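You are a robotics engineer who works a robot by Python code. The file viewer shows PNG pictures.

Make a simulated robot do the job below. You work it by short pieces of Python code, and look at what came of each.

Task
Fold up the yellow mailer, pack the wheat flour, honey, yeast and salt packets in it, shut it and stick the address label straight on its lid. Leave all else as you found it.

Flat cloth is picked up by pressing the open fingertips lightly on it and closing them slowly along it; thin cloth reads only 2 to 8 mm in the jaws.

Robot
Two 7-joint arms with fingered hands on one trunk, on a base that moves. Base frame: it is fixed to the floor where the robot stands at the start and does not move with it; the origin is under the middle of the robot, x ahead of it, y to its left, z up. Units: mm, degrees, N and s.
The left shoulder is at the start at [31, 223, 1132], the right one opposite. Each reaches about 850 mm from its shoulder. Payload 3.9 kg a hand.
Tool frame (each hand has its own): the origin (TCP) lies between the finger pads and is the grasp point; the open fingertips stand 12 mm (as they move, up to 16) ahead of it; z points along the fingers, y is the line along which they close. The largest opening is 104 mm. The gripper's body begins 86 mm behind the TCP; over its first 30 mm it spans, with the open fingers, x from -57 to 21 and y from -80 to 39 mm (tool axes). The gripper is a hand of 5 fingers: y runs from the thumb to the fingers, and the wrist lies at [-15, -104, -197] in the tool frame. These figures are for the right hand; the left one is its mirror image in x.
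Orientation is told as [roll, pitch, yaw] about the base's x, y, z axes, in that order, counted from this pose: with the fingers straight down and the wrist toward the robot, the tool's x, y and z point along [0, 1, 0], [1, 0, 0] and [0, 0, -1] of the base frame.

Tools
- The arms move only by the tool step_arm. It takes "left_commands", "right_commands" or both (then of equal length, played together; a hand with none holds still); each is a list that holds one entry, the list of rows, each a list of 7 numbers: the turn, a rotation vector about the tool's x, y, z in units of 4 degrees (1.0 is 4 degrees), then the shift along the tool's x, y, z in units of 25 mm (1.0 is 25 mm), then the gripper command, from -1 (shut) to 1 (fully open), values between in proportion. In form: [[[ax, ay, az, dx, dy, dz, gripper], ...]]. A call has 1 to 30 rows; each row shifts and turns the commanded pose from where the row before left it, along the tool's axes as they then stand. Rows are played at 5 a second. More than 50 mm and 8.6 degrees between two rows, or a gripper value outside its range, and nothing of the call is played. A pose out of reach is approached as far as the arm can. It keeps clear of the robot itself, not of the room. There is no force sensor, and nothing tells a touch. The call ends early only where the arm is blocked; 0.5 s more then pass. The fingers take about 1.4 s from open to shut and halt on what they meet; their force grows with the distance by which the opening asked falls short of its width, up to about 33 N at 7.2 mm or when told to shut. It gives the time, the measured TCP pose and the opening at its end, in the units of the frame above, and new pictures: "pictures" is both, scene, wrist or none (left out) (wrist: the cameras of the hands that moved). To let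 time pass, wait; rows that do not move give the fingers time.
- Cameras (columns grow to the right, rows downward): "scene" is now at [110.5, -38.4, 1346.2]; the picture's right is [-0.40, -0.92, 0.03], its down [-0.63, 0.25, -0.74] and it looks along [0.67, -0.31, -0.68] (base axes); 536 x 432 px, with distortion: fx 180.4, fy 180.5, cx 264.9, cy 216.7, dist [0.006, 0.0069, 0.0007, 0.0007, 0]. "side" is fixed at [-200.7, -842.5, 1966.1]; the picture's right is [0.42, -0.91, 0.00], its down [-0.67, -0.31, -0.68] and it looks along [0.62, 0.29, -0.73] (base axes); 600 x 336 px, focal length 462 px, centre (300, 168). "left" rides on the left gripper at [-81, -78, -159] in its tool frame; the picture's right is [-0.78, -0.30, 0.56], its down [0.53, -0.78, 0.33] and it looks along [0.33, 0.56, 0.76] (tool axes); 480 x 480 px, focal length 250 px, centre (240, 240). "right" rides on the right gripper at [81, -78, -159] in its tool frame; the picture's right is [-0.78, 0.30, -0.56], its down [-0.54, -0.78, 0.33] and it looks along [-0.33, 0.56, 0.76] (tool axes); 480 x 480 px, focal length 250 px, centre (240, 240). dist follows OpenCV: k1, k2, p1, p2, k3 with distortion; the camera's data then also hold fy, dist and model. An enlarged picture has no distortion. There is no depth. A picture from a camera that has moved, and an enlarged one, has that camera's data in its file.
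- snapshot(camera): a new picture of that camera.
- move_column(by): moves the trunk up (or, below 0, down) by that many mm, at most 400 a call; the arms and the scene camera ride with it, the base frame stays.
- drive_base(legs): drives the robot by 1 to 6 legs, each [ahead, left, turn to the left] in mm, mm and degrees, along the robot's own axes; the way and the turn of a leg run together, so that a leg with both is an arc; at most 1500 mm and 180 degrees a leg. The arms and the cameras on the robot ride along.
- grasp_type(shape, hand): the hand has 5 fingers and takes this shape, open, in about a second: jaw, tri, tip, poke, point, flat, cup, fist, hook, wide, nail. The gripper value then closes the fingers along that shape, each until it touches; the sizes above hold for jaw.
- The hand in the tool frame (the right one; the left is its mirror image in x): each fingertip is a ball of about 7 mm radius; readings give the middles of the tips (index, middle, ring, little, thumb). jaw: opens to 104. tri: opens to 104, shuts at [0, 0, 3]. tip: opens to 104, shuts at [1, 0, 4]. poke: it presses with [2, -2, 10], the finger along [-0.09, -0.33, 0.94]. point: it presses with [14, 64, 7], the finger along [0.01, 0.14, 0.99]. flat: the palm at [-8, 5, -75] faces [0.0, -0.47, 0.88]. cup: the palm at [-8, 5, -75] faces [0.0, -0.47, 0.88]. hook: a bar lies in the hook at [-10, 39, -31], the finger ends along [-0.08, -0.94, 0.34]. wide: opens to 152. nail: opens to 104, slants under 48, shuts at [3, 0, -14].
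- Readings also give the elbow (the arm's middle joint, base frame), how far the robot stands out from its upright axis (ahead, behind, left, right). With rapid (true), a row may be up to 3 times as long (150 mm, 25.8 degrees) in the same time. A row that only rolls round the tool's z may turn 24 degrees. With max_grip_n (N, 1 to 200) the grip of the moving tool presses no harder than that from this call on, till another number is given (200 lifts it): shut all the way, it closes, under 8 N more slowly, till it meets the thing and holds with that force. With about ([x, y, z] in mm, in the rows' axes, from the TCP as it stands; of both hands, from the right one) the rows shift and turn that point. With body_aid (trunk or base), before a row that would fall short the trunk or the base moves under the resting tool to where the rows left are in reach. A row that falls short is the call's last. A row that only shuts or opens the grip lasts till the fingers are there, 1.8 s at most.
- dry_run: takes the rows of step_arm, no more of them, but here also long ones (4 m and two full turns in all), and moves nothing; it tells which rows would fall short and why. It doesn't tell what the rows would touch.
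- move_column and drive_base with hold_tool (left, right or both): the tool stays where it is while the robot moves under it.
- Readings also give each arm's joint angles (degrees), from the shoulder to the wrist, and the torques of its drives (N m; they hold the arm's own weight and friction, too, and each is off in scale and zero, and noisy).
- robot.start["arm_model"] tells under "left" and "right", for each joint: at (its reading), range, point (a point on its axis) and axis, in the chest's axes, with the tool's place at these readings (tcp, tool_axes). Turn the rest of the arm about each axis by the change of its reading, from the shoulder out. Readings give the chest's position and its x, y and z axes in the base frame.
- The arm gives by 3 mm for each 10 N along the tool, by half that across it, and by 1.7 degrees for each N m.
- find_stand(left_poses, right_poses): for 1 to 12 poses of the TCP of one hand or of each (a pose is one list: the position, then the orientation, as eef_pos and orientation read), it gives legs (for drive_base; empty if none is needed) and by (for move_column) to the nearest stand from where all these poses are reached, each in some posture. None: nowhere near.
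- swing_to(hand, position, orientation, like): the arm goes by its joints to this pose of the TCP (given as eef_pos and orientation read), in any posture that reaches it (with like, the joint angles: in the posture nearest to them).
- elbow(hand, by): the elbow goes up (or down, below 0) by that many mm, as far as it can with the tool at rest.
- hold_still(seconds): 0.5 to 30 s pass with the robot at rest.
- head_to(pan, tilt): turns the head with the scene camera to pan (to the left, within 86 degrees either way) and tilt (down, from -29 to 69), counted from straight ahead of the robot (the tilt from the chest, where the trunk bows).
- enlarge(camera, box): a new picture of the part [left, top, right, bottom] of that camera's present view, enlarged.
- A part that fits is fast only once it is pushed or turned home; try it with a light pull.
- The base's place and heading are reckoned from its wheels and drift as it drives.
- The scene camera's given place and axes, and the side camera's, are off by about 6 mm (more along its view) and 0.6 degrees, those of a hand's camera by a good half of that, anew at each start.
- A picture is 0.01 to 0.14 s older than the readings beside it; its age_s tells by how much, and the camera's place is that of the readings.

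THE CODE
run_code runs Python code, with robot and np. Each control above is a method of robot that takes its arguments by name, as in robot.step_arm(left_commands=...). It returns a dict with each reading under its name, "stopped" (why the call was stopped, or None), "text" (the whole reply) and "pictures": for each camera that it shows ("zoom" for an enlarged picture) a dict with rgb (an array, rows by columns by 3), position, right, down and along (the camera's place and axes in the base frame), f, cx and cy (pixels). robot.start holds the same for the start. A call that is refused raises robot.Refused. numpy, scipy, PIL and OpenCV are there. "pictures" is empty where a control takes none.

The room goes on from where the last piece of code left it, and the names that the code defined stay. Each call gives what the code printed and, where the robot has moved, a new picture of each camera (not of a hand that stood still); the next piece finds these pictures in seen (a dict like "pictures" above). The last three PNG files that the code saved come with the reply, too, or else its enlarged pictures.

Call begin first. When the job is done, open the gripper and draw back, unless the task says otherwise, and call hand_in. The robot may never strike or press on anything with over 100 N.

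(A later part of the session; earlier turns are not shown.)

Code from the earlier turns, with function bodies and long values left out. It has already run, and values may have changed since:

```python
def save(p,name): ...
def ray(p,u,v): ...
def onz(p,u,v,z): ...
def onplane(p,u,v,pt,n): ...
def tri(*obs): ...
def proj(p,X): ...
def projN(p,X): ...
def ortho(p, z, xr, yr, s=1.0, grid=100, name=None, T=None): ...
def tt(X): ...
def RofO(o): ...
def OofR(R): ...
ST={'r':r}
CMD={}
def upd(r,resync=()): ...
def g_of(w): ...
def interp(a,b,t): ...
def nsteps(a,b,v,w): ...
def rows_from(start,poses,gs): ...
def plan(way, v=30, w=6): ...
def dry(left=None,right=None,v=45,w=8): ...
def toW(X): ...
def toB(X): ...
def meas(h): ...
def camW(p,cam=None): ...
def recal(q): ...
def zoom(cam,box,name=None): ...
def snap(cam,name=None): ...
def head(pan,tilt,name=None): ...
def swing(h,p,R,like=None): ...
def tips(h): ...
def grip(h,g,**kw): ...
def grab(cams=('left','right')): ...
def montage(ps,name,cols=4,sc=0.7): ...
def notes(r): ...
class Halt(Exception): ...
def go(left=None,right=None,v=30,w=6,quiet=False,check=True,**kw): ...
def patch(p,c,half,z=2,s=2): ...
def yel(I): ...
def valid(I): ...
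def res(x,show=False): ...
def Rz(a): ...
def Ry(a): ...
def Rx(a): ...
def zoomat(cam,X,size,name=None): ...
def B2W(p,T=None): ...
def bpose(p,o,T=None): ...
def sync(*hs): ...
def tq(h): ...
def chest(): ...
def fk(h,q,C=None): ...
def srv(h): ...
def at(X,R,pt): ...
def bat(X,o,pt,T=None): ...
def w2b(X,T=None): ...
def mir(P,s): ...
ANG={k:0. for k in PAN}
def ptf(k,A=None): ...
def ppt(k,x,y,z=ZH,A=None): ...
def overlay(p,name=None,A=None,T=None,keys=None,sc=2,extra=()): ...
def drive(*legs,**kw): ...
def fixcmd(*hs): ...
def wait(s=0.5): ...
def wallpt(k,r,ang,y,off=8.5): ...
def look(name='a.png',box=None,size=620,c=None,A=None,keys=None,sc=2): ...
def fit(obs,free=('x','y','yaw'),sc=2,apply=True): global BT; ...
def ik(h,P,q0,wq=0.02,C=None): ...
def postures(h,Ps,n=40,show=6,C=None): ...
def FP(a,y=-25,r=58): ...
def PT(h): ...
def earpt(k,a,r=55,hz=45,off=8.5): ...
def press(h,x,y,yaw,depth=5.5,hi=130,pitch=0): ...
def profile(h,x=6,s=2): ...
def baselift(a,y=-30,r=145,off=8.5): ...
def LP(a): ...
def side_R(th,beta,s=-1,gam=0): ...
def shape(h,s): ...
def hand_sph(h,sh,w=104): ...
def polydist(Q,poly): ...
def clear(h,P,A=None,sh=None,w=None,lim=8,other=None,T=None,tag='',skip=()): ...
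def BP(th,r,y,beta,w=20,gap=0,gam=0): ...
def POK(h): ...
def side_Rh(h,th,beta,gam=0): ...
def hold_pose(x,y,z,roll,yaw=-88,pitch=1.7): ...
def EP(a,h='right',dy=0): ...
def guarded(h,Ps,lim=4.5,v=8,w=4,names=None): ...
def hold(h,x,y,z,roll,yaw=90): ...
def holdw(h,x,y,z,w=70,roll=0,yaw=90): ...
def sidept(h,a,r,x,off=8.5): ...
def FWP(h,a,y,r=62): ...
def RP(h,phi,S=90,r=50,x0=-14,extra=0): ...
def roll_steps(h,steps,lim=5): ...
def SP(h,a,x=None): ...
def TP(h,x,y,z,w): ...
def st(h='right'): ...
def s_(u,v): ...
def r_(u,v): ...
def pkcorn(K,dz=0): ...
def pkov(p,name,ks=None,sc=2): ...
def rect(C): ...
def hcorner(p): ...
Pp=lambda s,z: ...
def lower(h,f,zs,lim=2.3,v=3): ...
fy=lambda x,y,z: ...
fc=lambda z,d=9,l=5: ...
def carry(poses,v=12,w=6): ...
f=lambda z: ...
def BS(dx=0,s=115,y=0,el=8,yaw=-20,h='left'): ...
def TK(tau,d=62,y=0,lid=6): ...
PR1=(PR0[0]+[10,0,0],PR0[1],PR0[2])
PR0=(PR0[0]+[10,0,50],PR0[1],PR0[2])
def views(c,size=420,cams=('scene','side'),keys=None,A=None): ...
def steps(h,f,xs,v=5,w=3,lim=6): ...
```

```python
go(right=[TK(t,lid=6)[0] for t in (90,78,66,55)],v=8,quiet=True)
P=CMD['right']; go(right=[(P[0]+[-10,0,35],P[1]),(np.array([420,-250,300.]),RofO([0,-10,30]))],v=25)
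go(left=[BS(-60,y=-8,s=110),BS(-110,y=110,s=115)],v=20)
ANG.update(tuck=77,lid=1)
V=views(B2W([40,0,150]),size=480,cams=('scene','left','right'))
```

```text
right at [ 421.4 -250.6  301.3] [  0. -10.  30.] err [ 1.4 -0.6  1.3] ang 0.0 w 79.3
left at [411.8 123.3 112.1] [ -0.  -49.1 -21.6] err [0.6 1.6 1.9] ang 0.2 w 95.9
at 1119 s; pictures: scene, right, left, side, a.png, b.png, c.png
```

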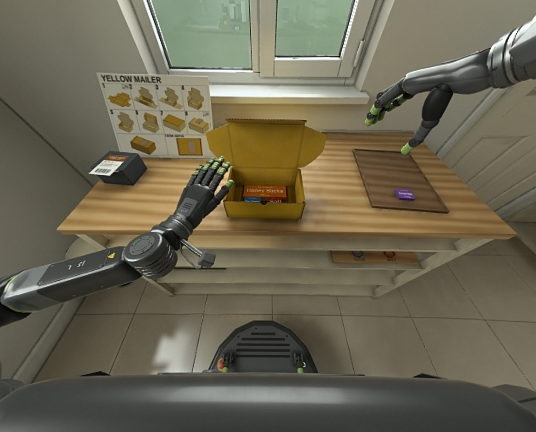

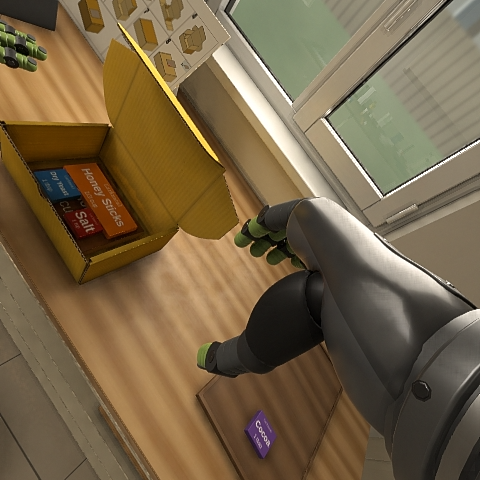

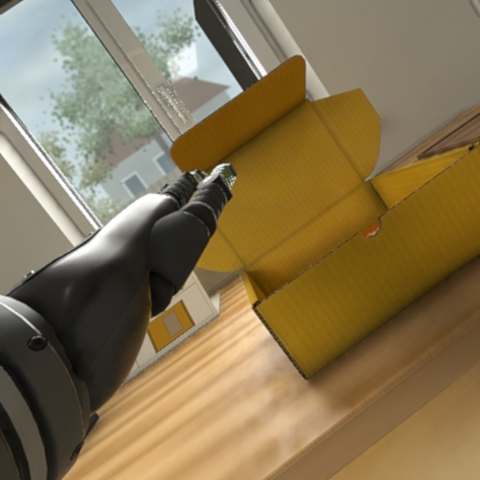

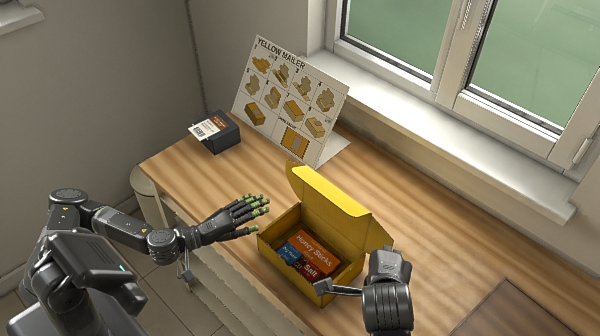

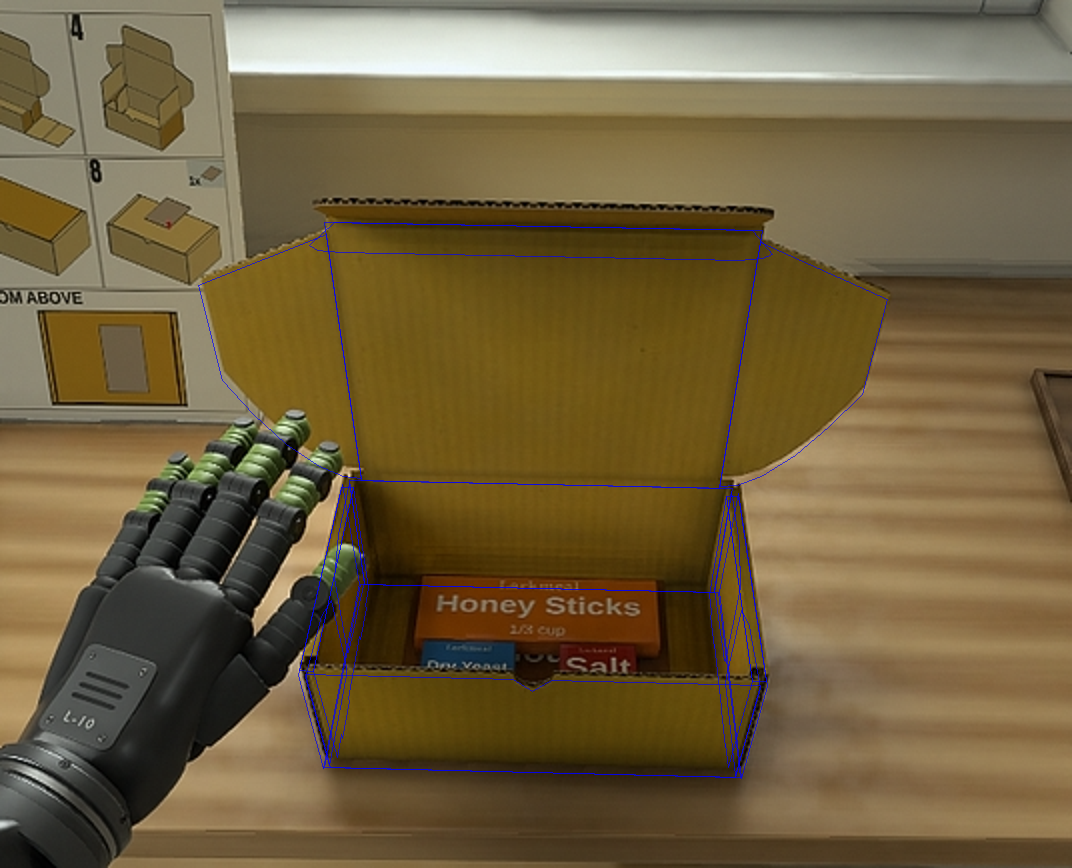

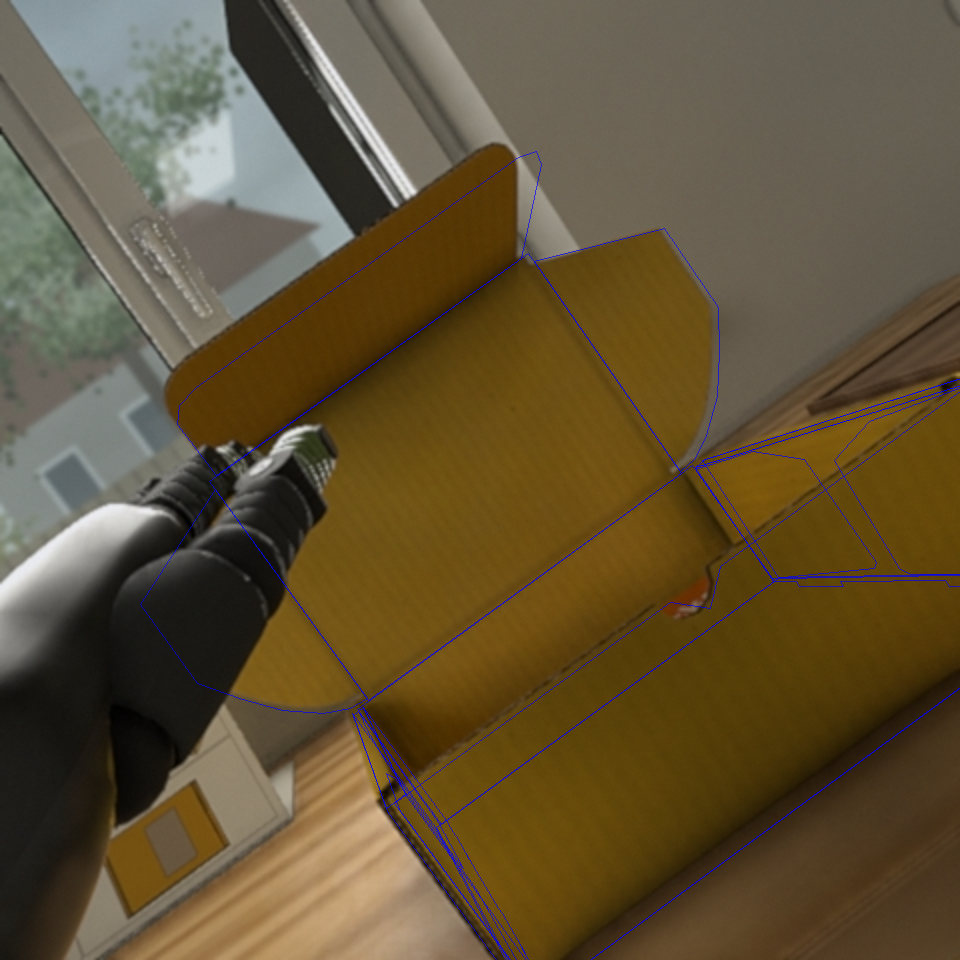

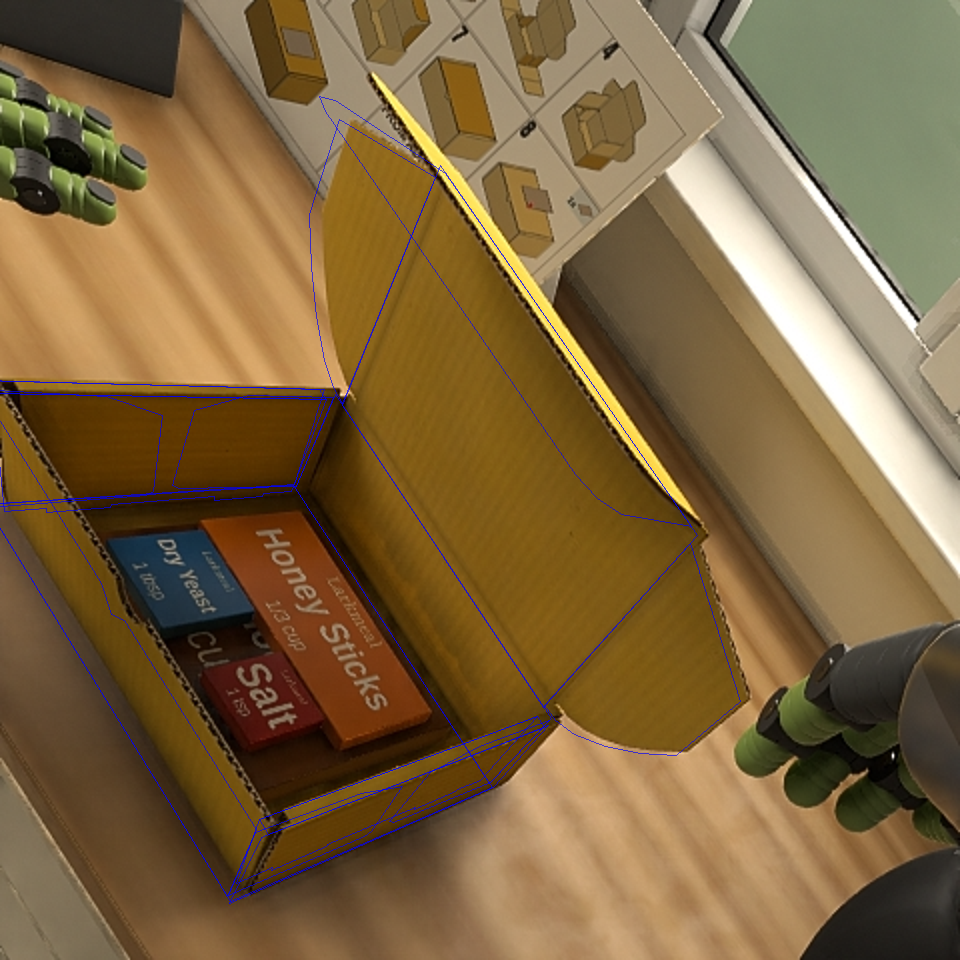

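```python
ps,pr=V['scene'],V['right']
fit([(ps,'lid',(161.5,112),(358,475)),(ps,'lid',(161.5,-112),(724,481)),(ps,'base',(-79,123.5,0),(325,760)),(ps,'base',(-79,-123.5,0),(741,770)),(ps,'DL',(282,185),(198,279)),(ps,'DR',(282,-185),(892,293)),(ps,'SL',(-79,206),(300,665)),(ps,'SR',(-79,-206),(768,676)),(ps,'tuck',(393,90),(338,200)),(ps,'tuck',(393,-90),(748,209)),
     (pr,'lid',(316,-112),(705,531)),(pr,'DR',(282,-185),(749,698)),(pr,'base',(-79,-123.5,0),(247,891)),(pr,'tuck',(389,101),(369,76)),(pr,'DL',(282,185),(349,120))],free=('x','y','yaw','B','lid','tuck'))
def FH(h,y,z=58,w=30): return bat([-80,y,z],[0,0,0],[0,0,0])+(g_of(w),)
def DP(h,a,d=60,s=74,lid=None,yawo=0):
    # push dust flap on side of hand h with closed/open jaw fingers, hand from the side/above
    sg=1 if h=='left' else -1; k='DL' if sg==1 else 'DR'
    A={**ANG,k:a,'lid':np.interp(a,[0,25,50,90],[0,14,12,4]) if lid is None else lid}
    X=ppt(k,161.5+s,sg*(112+d),-6.5,A)
    yaw=np.interp(a,[0,45,90,120],[80,70,45,25])
    R=Rz(-sg*yaw)@RofO([0,-50,0])
    return bat(X,R,PT(h))+(1.0,),A
print(PT('right'),POK('right'))
for a in (0,25,50,75,100,115):
    P,A=DP('right',a); print(a,w2b(P[0])); clear('right',P,A,sh='point',tag='R'); clear('left',FH('left',-50),A,sh='jaw',tag='L',lim=15)
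QR=postures('right',[DP('right',a)[0] for a in (0,25,50,75,100,115)],show=4); print(ST['r']['right_joint angles'])
QL=postures('left',[FH('left',-50,120),FH('left',-50)],show=4); print(ST['r']['left_joint angles'])
```

```text
{'x': 508.8, 'y': 0.6, 'yaw': -1.4, 'B': 87.8, 'lid': -2.0, 'tuck': 65.1} res [3.1 3.6 1.  0.6 2.2 3.4 1.2 1.4 1.  2.3 1.7 0.3 3.2 3.8 2.2]
[14, 63, 1] [1, 5, 4.5]
0 [  99.5 -215.1  110. ]
R {'idx/DR': -1.9, 'idxtip/DR': -0.6}
L {'thtip/F': 12.6, 'idxtip/F': 14.4, 'midtip/F': 14.4, 'ringtip/F': 14.5}
25 [  51.6 -213.3  105. ]
R {'idxtip/DR': -0.5, 'idx/DR': 3.9}
L {'thtip/F': 12.6, 'idxtip/F': 14.4, 'midtip/F': 14.4, 'ringtip/F': 14.5}
50 [  26.2 -200.2  102.3]
R {'idxtip/DR': -0.3}
L {'thtip/F': 12.6, 'idxtip/F': 14.4, 'midtip/F': 14.4, 'ringtip/F': 14.5}
75 [   6.8 -176.7  105.3]
R {'idxtip/DR': -0.1}
L {'thtip/F': 12.6, 'idxtip/F': 14.4, 'midtip/F': 14.4, 'ringtip/F': 14.5}
100 [  -4.4 -146.   108.3]
R {'idxtip/DR': -0.0}
L {'thtip/F': 12.6, 'idxtip/F': 14.4, 'midtip/F': 14.4, 'ringtip/F': 14.5}
115 [  -7.7 -125.8  108.4]
R {'idxtip/DR': 0.0}
L {'thtip/F': 12.6, 'idxtip/F': 14.4, 'midtip/F': 14.4, 'ringtip/F': 14.5}
[112.4, 68.0, -74.1, 110.9, 95.6, -72.5, 17.3]
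mg 23 [ 127.    5. -119.  103. -102.   62.  -79.] [ 121.    2. -124.  103. -110.   59.  -71.] elbow [269. 235. 453.]
mg 22 [  97.   12.  -87.  103. -124.   93.  -92.] [  91.   12.  -92.  103. -130.   89.  -89.] elbow [313. 272. 299.]
mg 14 [  88.   10.  -77.  103.   49. -101.   83.] [ 82.  11. -82. 103.  42. -96.  85.] elbow [313. 265. 251.]
mg 13 [  86.   10.  -75.  103. -133.  102.  -99.] [  80.   11.  -80.  103. -139.   97.  -97.] elbow [312. 263. 241.]
[43.6, 60.1, -64.7, 139.6, -21.9, -52.0, 81.3]
at 1119 s; pictures: none, as the robot has not moved
```

```python
go(left=(CMD['left'][0]+[0,110,20],CMD['left'][1]),v=25,quiet=True)
drive([65,0,0])
shape('right','point')
def DP(h,a,d=60,s=74,lid=None):
    sg=1 if h=='left' else -1; k='DL' if sg==1 else 'DR'
    A={**ANG,k:a,'lid':np.interp(a,[0,30,50,90],[-2,12,11,4]) if lid is None else lid}
    X=ppt(k,161.5+s,sg*(112+d),-6.5,A)
    yaw=np.interp(a,[0,45,90,120],[88,70,45,25])
    R=Rz(-sg*yaw)@RofO([0,-45,0])
    return bat(X,R,PT(h))+(1.0,),A
for a in (0,30,60,90):
    P,A=DP('right',a); clear('right',P,A,sh='point',tag='R')
QR=postures('right',[DP('right',a)[0] for a in (0,25,50,75,95)],show=4); print(ST['r']['right_joint angles'])
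QL=postures('left',[FH('left',-40,130),FH('left',-40)],show=4); print(ST['r']['left_joint angles'])
pb=look('a.png',size=480,c=B2W([40,0,150]))
```

```text
base [21.7  0.2] -0.10000000000000142 None []
right point [[13.8, 63.0, 0.6], [-10.2, -6.8, -56.7], [-24.4, -9.8, -63.4], [-36.4, -9.8, -66.1], [18.4, 30.8, -27.0]]
R {'idxtip/DR': -0.5, 'idx/DR': -0.2}
R {'idxtip/DR': -0.4, 'idx/DR': 5.5}
R {'idxtip/DR': -0.2}
R {'idxtip/DR': 0.0}
mg 18 [ 67.  32. -35.  38. 127. -94. -86.] [ 79.  74. -96. 126. 142.  14. -65.] elbow [ 315. -383.  171.]
mg 18 [ 68.  33. -39.  38. 131. -93. -87.] [ 77.  74. -93. 126. 144.  14. -67.] elbow [ 315. -387.  176.]
mg 18 [ 66.  30. -26.  38. 120. -96. -85.] [ 17.  56. -20. 126.  57. -24.   3.] elbow [ 317. -374.  164.]
mg 18 [ 68.  33. -38.  38. -50.  93.  93.] [ 77.  74. -94. 126. -36. -14. 113.] elbow [ 315. -386.  175.]
[112.4, 68.0, -74.1, 110.9, 95.6, -72.5, 17.3]
mg 26 [ 129.    7. -113.  116. -103.   69.  -69.] [ 122.    3. -120.  116. -114.   67.  -60.] elbow [328. 250. 464.]
mg 12 [  96.   12.  -83.  116. -122.  103.  -83.] [  89.   12.  -91.  116. -131.   98.  -80.] elbow [380. 276. 295.]
mg 12 [  96.   12.  -83.  116.   58. -103.   97.] [ 89.  12. -91. 116.  49. -98. 100.] elbow [380. 276. 295.]
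mg 9 [  92.   11.  -80.  116.   55. -106.   95.] [  85.   12.  -87.  116.   46. -101.   97.] elbow [380. 273. 273.]
[35.6, 84.8, -54.3, 137.3, -31.6, -32.3, 105.9]
at 1125 s; pictures: scene, right, left, side, a.png
```

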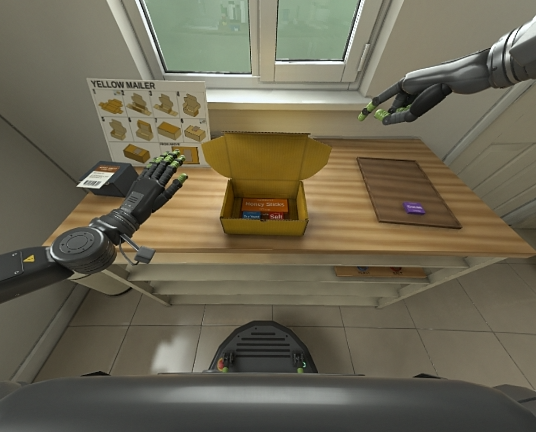

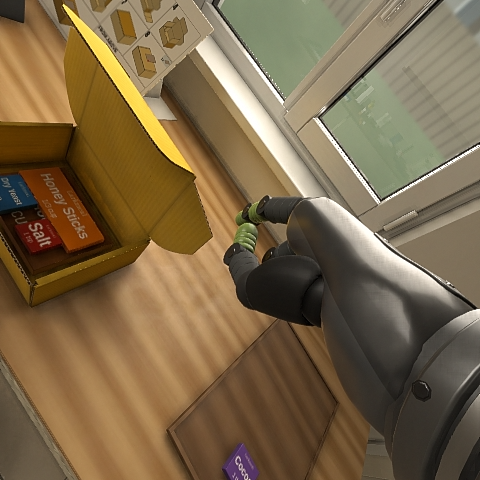

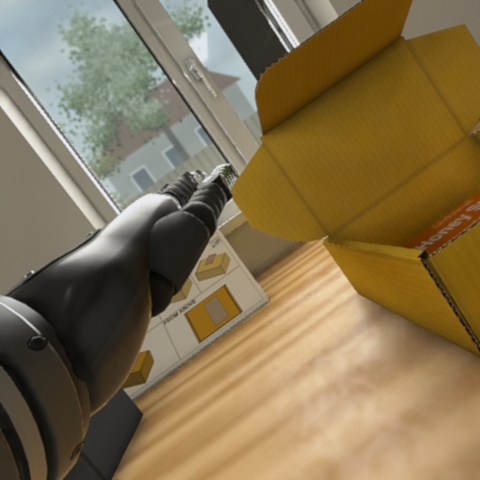

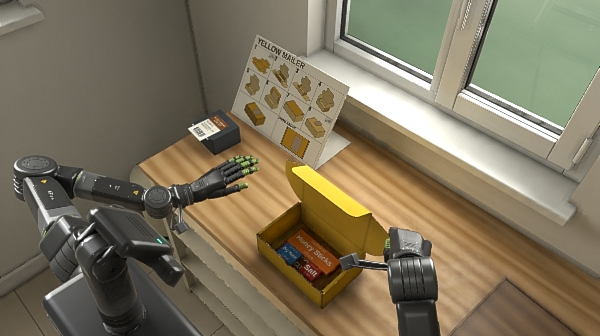

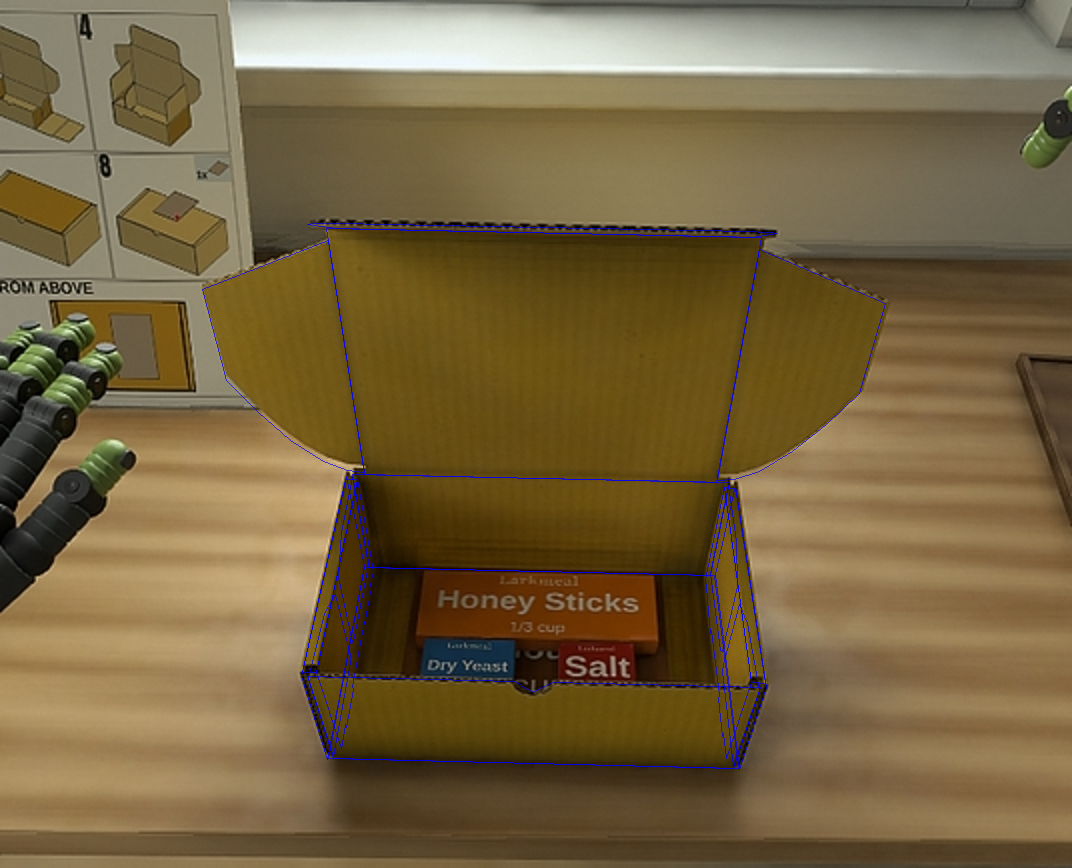

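```python
def FH(h,y,z=63,w=30,roll=22):
    sg=1 if h=='left' else -1
    return bat([-80,y,z],Rx(-sg*roll)@RofO([0,-3,0]),[0,0,0])+(g_of(w),)
shape('left','jaw')
clear('left',FH('left',-40),sh='jaw',lim=15)
QL=postures('left',[FH('left',-40,135),FH('left',-40)],show=4)
Pa=FH('left',60,150); Pa=(Pa[0]+[-20,0,0],Pa[1],Pa[2])
dry(left=[Pa,FH('left',-40,125),FH('left',-40)])
P0=DP('right',0)[0]; Pb=(P0[0]+[14,-50,0],P0[1],1.0); Pc=(P0[0]+[14,0,0],P0[1],1.0)
dry(right=[(np.array([520,-330,200.]),Rz(60)@RofO([0,-35,0])),Pb,Pc]+[DP('right',a)[0] for a in (0,25,50,75,95)])
```

```text
left jaw [[-5.8, 57.0, 3.3], [10.7, 59.5, 3.6], [28.4, 60.0, -0.9], [43.1, 57.1, -18.9], [-0.1, -60.3, 1.9]]
 {'thtip/F': 12.3, 'ringtip/F': 14.4, 'midtip/F': 14.6, 'idxtip/F': 14.7}
mg 16 [ 124.   21. -114.  128. -124.   59.  -51.] [ 115.   18. -120.  127. -139.   61.  -43.] elbow [330. 326. 434.]
mg 16 [  90.   25.  -81.  128. -132.   87.  -73.] [  82.   26.  -88.  127. -144.   82.  -71.] elbow [360. 347. 262.]
mg 16 [ 76.  22. -68. 128.  42. -97.  97.] [ 69.  24. -76. 127.  31. -90.  98.] elbow [355. 330. 195.]
mg 14 [  70.   19.  -62.  128.   38. -101.   92.] [ 62.  22. -69. 127.  28. -93.  92.] elbow [348. 315. 162.]
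left hand would fall short: row 1, 2 (row 1: joint 4 at its end (1 is at the shoulder); short by 134.0 mm and 37.0 degrees; another posture of the arm reaches the last pose; with body_aid the robot looks for a place from which the rows are in reach)
left fingertips at the last pose, as now bent (base frame): [[405.0, -630.0, 916.0], [412.0, -616.0, 908.0], [419.0, -600.0, 906.0], [422.0, -579.0, 918.0], [297.0, -585.0, 909.0]]
right hand would fall short: row 2 (row 2: the arm is stretched; short by 6.0 mm and 1.0 degrees; another posture of the arm reaches the last pose; with body_aid the robot looks for a place from which the rows are in reach)
right fingertips at the last pose, as now bent (base frame): [[418.0, -709.0, 1006.0], [343.0, -764.0, 997.0], [342.0, -780.0, 999.0], [345.0, -792.0, 1001.0], [378.0, -720.0, 1003.0]]
at 1127 s; pictures: scene, left, side
```

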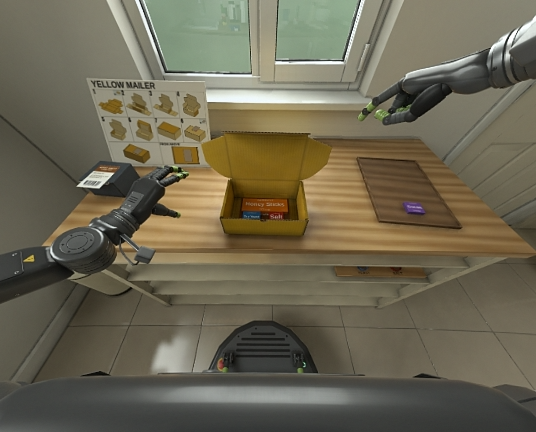

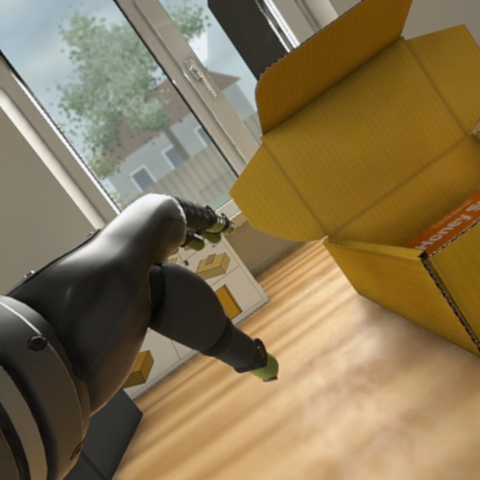

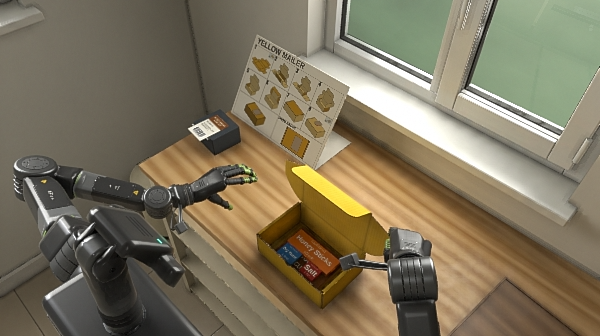

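```python
Pa=(np.array([480,190,170.]),Rz(-15)@RofO([0,-10,0]),g_of(30))
Pa2=(np.array([455,60,140.]),FH('left',0)[1],g_of(30))
dry(left=[Pa,Pa2,FH('left',-40,120),FH('left',-40)])
for P in (Pa,Pa2): clear('left',P,sh='jaw',lim=25)
P0=DP('right',0)[0]; Pb=(P0[0]+[12,-30,0],P0[1],1.0); Pc=(P0[0]+[10,0,0],P0[1],1.0); Pb0=(P0[0]+[-40,-40,30],Rz(-10)@P0[1],1.0)
for P in (Pb0,Pb,Pc): clear('right',P,sh='point',lim=25)
dry(right=[Pb0,Pb,Pc]+[DP('right',a)[0] for a in (0,25,50,75,95)])
```

```text
every row is in reach
left fingertips at the last pose, as now bent (base frame): [[405.0, -630.0, 916.0], [412.0, -616.0, 908.0], [419.0, -600.0, 906.0], [422.0, -579.0, 918.0], [297.0, -585.0, 909.0]]
 {}
 {}
 {}
 {'idxtip/DR': 18.5}
 {'idx/DR': 9.0, 'idxtip/DR': 9.5, 'thtip/DR': 20.9}
every row is in reach
right fingertips at the last pose, as now bent (base frame): [[418.0, -709.0, 1006.0], [343.0, -763.0, 997.0], [342.0, -780.0, 999.0], [345.0, -792.0, 1002.0], [378.0, -720.0, 1003.0]]
at 1127 s; pictures: scene, side
```

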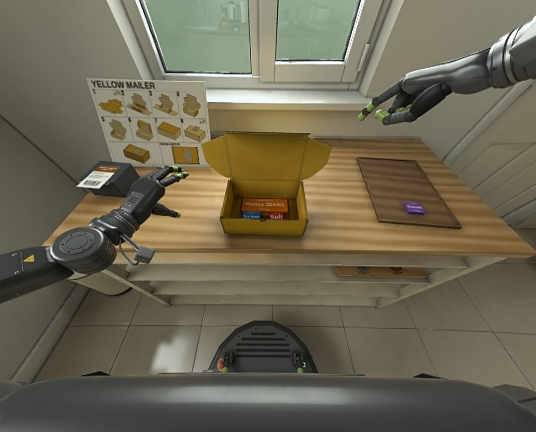

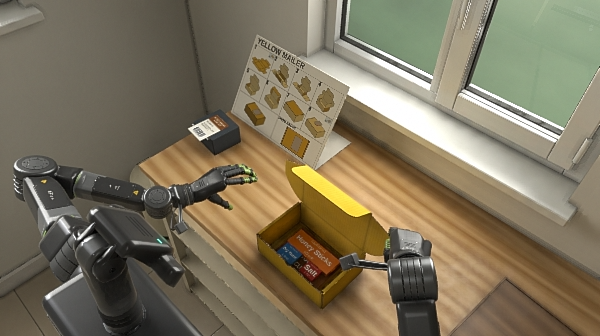

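```python
go(left=[Pa,Pa2,FH('left',-40,120)],v=22); fixcmd('left'); go(left=FH('left',-40),v=10)
grip('left',-1,max_grip_n=200); wait(0.5); print(ST['r']['left_width'],meas('left')[0]-CMD['left'][0])
go(right=[Pb0,Pb],v=22); fixcmd('right'); go(right=Pc,v=8); print(ST['r']['right_joint angles'])
V=views(B2W([40,-60,130]),size=420,cams=('scene','right'))
```

```text
left at [428.2 -38.7 118.8] [-22.   -2.6  -0.1] err [ 0.3 -1.1 -1.2] ang 0.2 w 30.0
left at [428.4 -38.6  63.5] [-22.   -2.5   0. ] err [ 0.4 -1.1  0.5] ang 0.4 w 30.0
left w 0.1 [[-6.5, 4.1, 4.3], [11.3, 5.2, 3.5], [27.4, 4.7, 1.1], [43.6, 5.2, -12.5], [0.2, -7.6, 3.3]] 
0.1 [ 0.5 -1.4  0.1]
right at [ 621.9 -250.7  112.5] [  0.1 -45.1  86.6] err [-1.7 -1.  -0.8] ang 0.1 w 0.0
right at [ 621.5 -220.   112.7] [  0.1 -44.9  86.5] err [-0.1 -0.3 -0.6] ang 0.1 w 0.0
[73.5, 33.2, -51.9, 33.7, 140.7, -91.8, -90.9]
at 1140 s; pictures: scene, right, left, side, a.png, b.png
```

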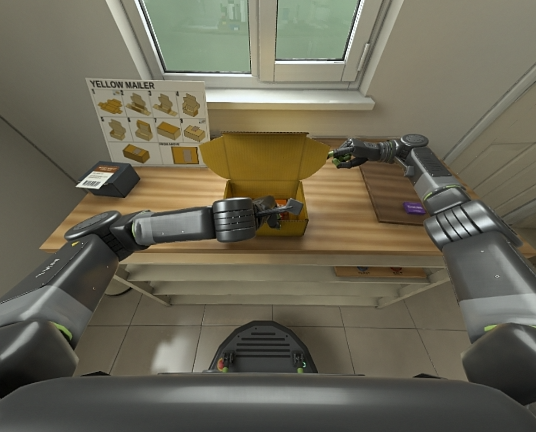

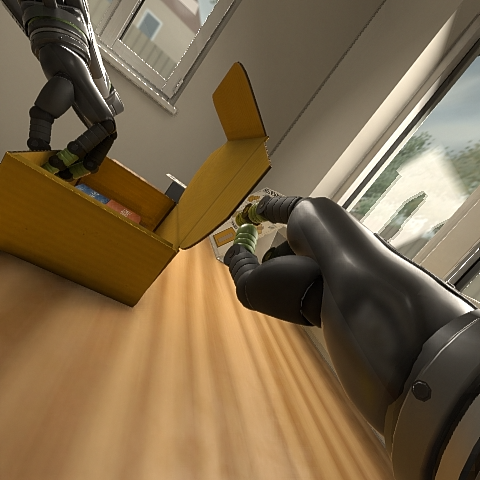

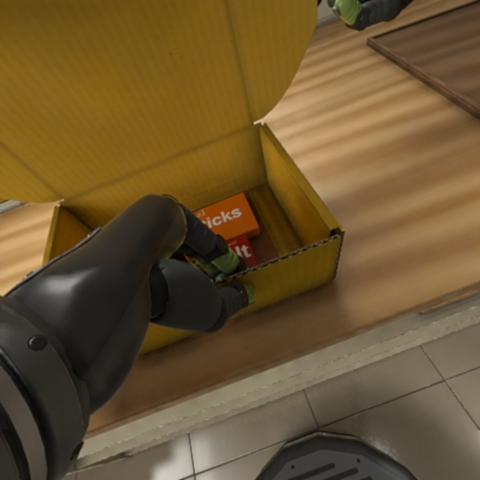

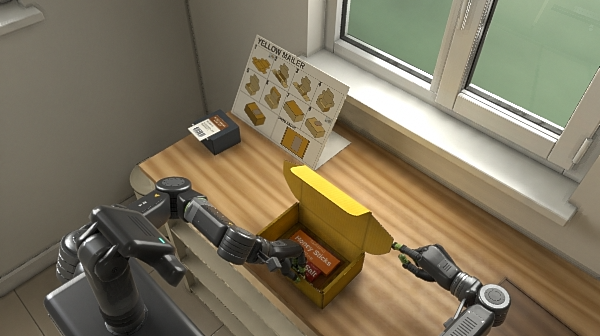

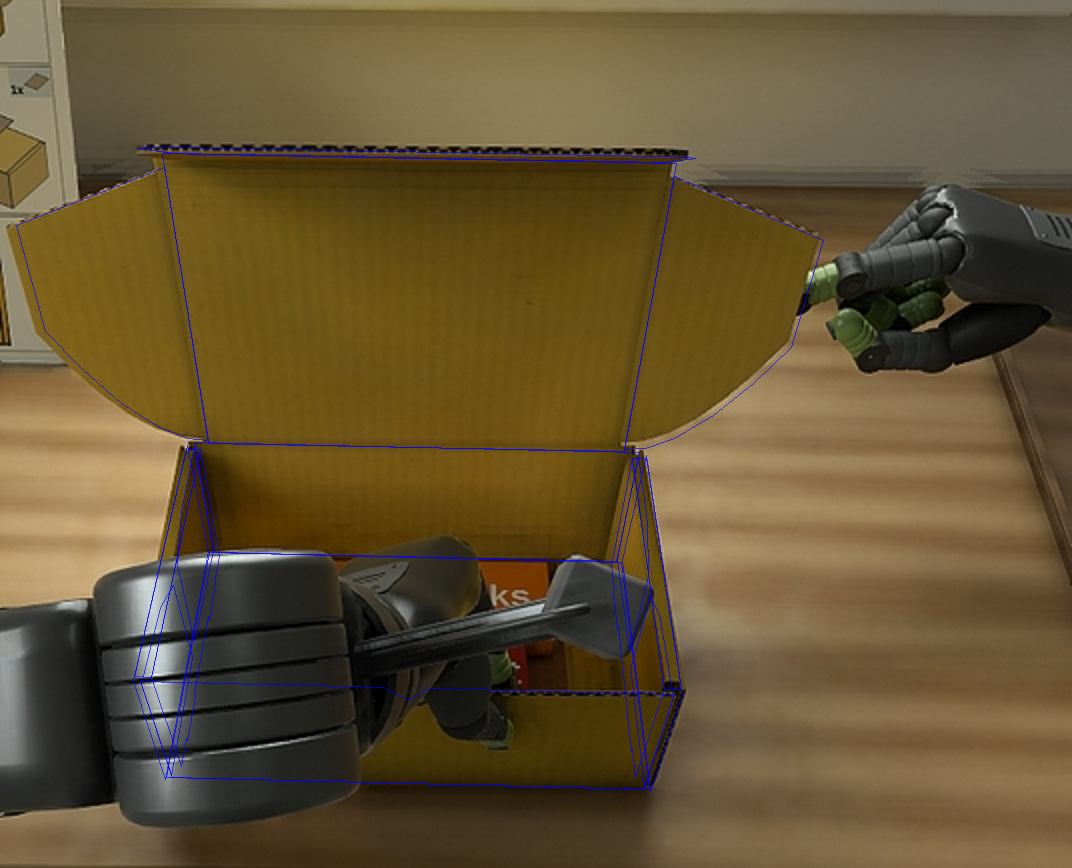

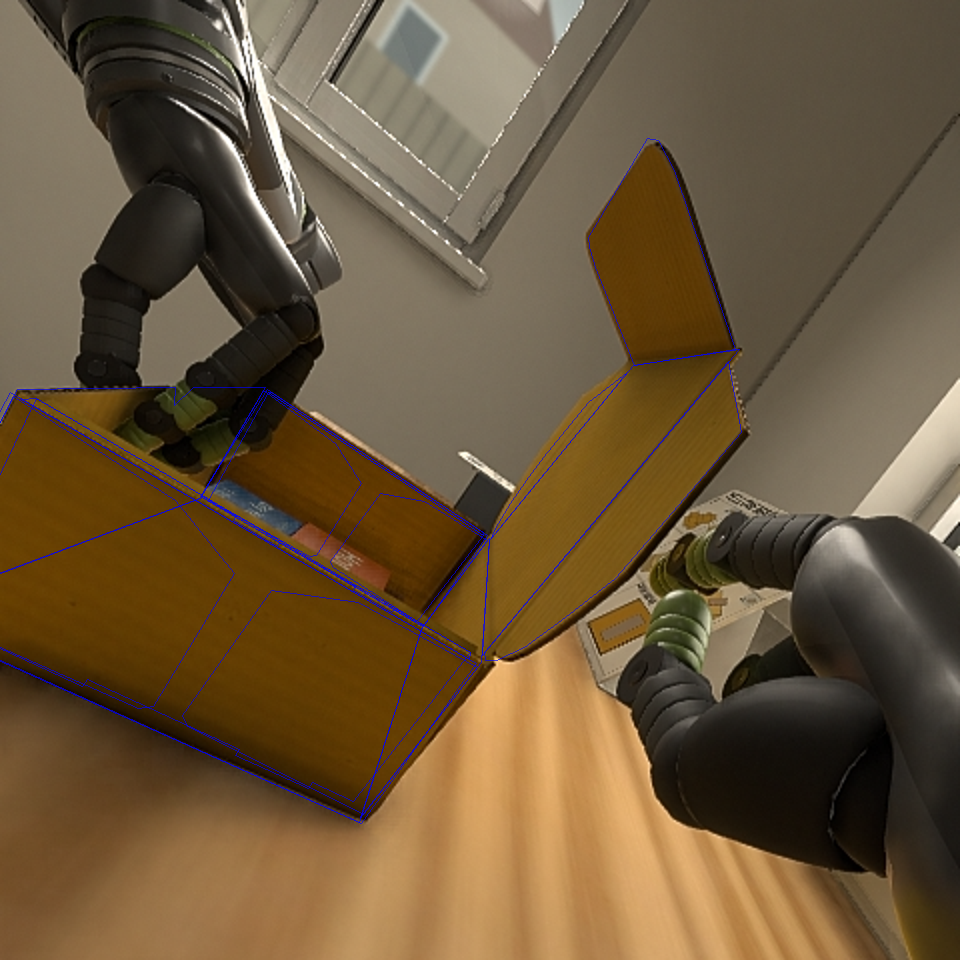

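```python
DPr=lambda a: DP('right',a,d=55,lid=float(np.interp(a,[0,30,50,90],[-2,9,9,4])))
steps('right',DPr,[0,10,20,32,45])
V=views(B2W([40,-60,130]),size=420,cams=('scene','right'),keys=['base','B','lid','tuck','DR','DL'])
```

```text
0 [-0.4 -0.5  0.3] [17.9  2.9  4.8  2.9  1.2 -0.2  0. ] | other [ 0.5 -1.4  0.1] [13.9 -1.7  3.6  3.6]
10 [-0.6  0.3 -0. ] [15.3  4.9  5.5  3.3  1.1 -0.1  0.1] | other [ 0.3 -1.2  0.1] [14.2 -1.6  3.7  3.3]
20 [-1.5 -0.3  0. ] [15.   4.8  6.5  3.   1.3 -0.3  0. ] | other [ 0.4 -1.2  0.1] [14.2 -1.4  3.8  3.3]
32 [ 1.1 -0.6  0.5] [12.6  5.6  6.   3.2  1.  -0.5 -0. ] | other [ 0.2 -1.3  0. ] [14.3 -1.4  3.7  3.3]
45 [-0.8 -1.1 -1.3] [11.   6.6  6.7  3.9  1.  -0.4 -0. ] | other [ 0.2 -1.1  0.1] [14.5 -2.   3.7  3.2]
at 1146 s; pictures: scene, right, side, a.png, b.png
```

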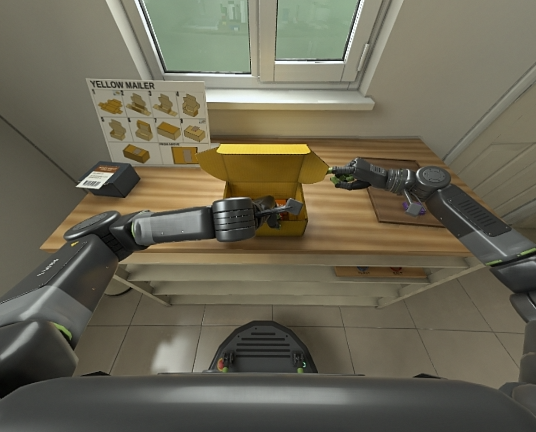

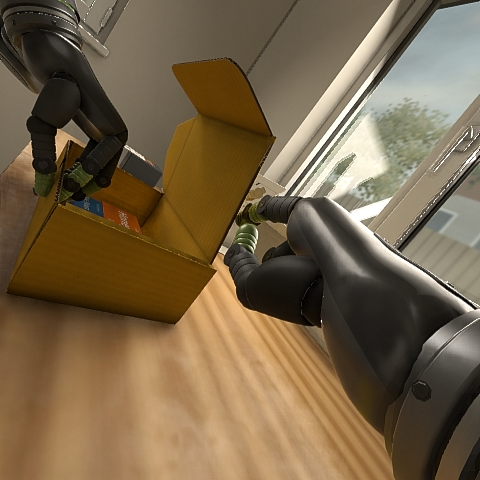

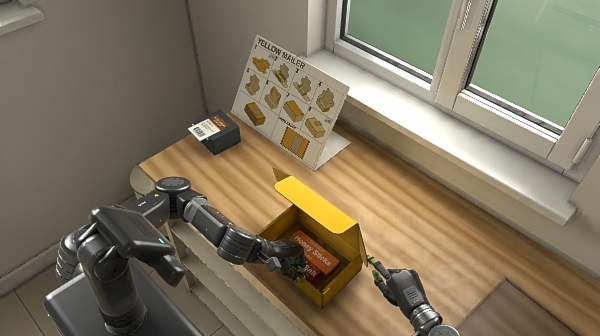

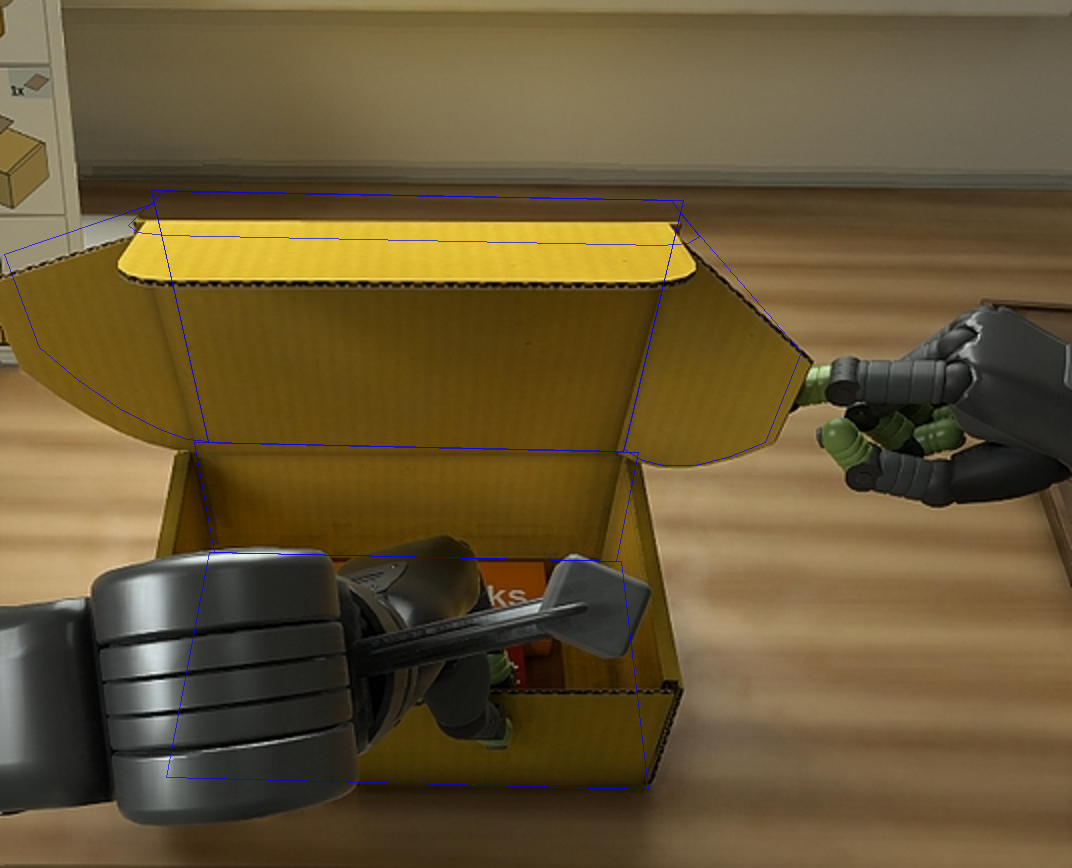

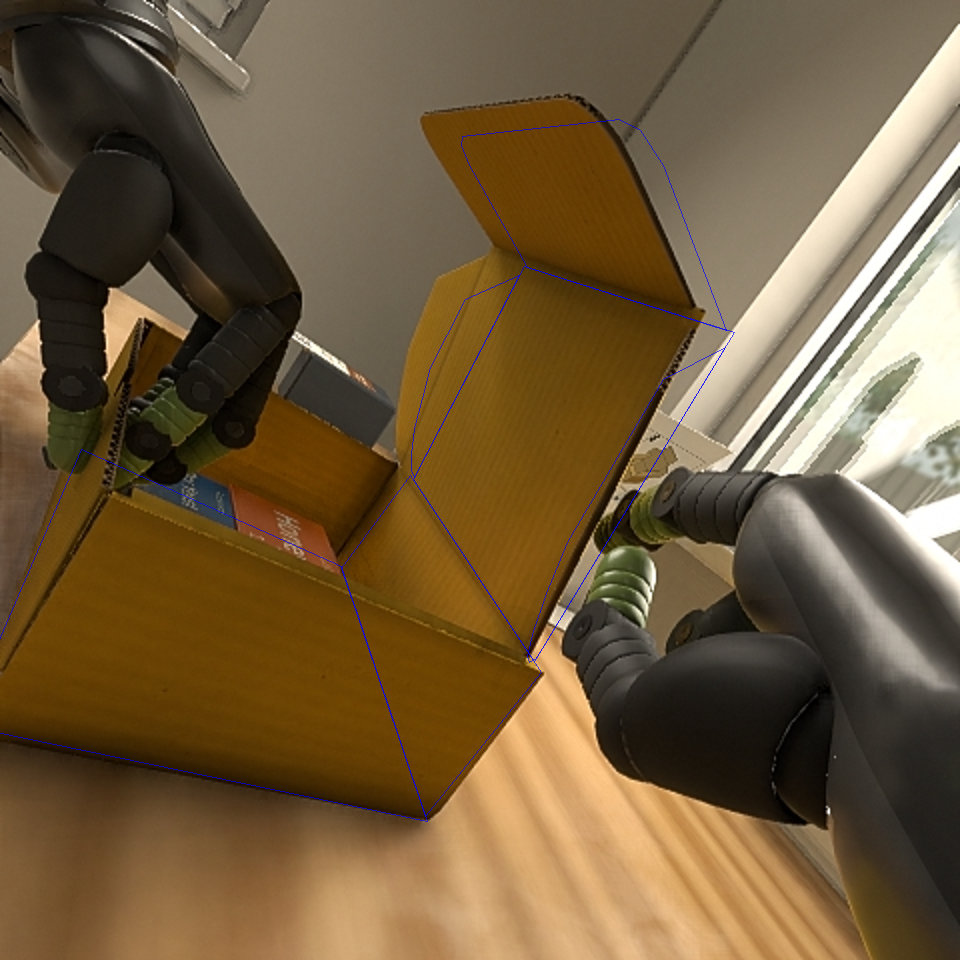

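```python
DPr=lambda a: DP('right',a,d=57,lid=float(np.interp(a,[45,60,75,90],[11,12,10,6])))
steps('right',DPr,[52,60,68,76])
V=views(B2W([40,-60,130]),size=420,cams=('scene','right','left'),keys=['base','B','lid','tuck','DR','DL'])
```

```text
52 [-0.7 -0.7  0.4] [10.3  7.4  6.8  3.6  1.  -0.5 -0. ] | other [ 0.3 -1.   0.1] [14.2 -1.6  4.   3.4]
60 [-1.4 -0.4  0. ] [ 9.   8.   6.3  3.2  0.6 -0.3 -0.1] | other [ 0.1 -1.1  0. ] [14.6 -2.2  4.1  3.1]
68 [-1.7 -0.4 -1.6] [ 8.7  8.2  6.5  3.4  0.4 -0.1 -0.1] | other [ 0.3 -1.   0. ] [14.5 -2.6  4.   3.7]
76 [-2.  -1.4 -0.4] [ 9.   7.4  6.8  3.4  0.4 -0.1  0. ] | other [ 0.3 -0.8  0. ] [14.4 -2.6  3.9  4.1]
at 1151 s; pictures: scene, right, side, a.png, b.png, c.png
```

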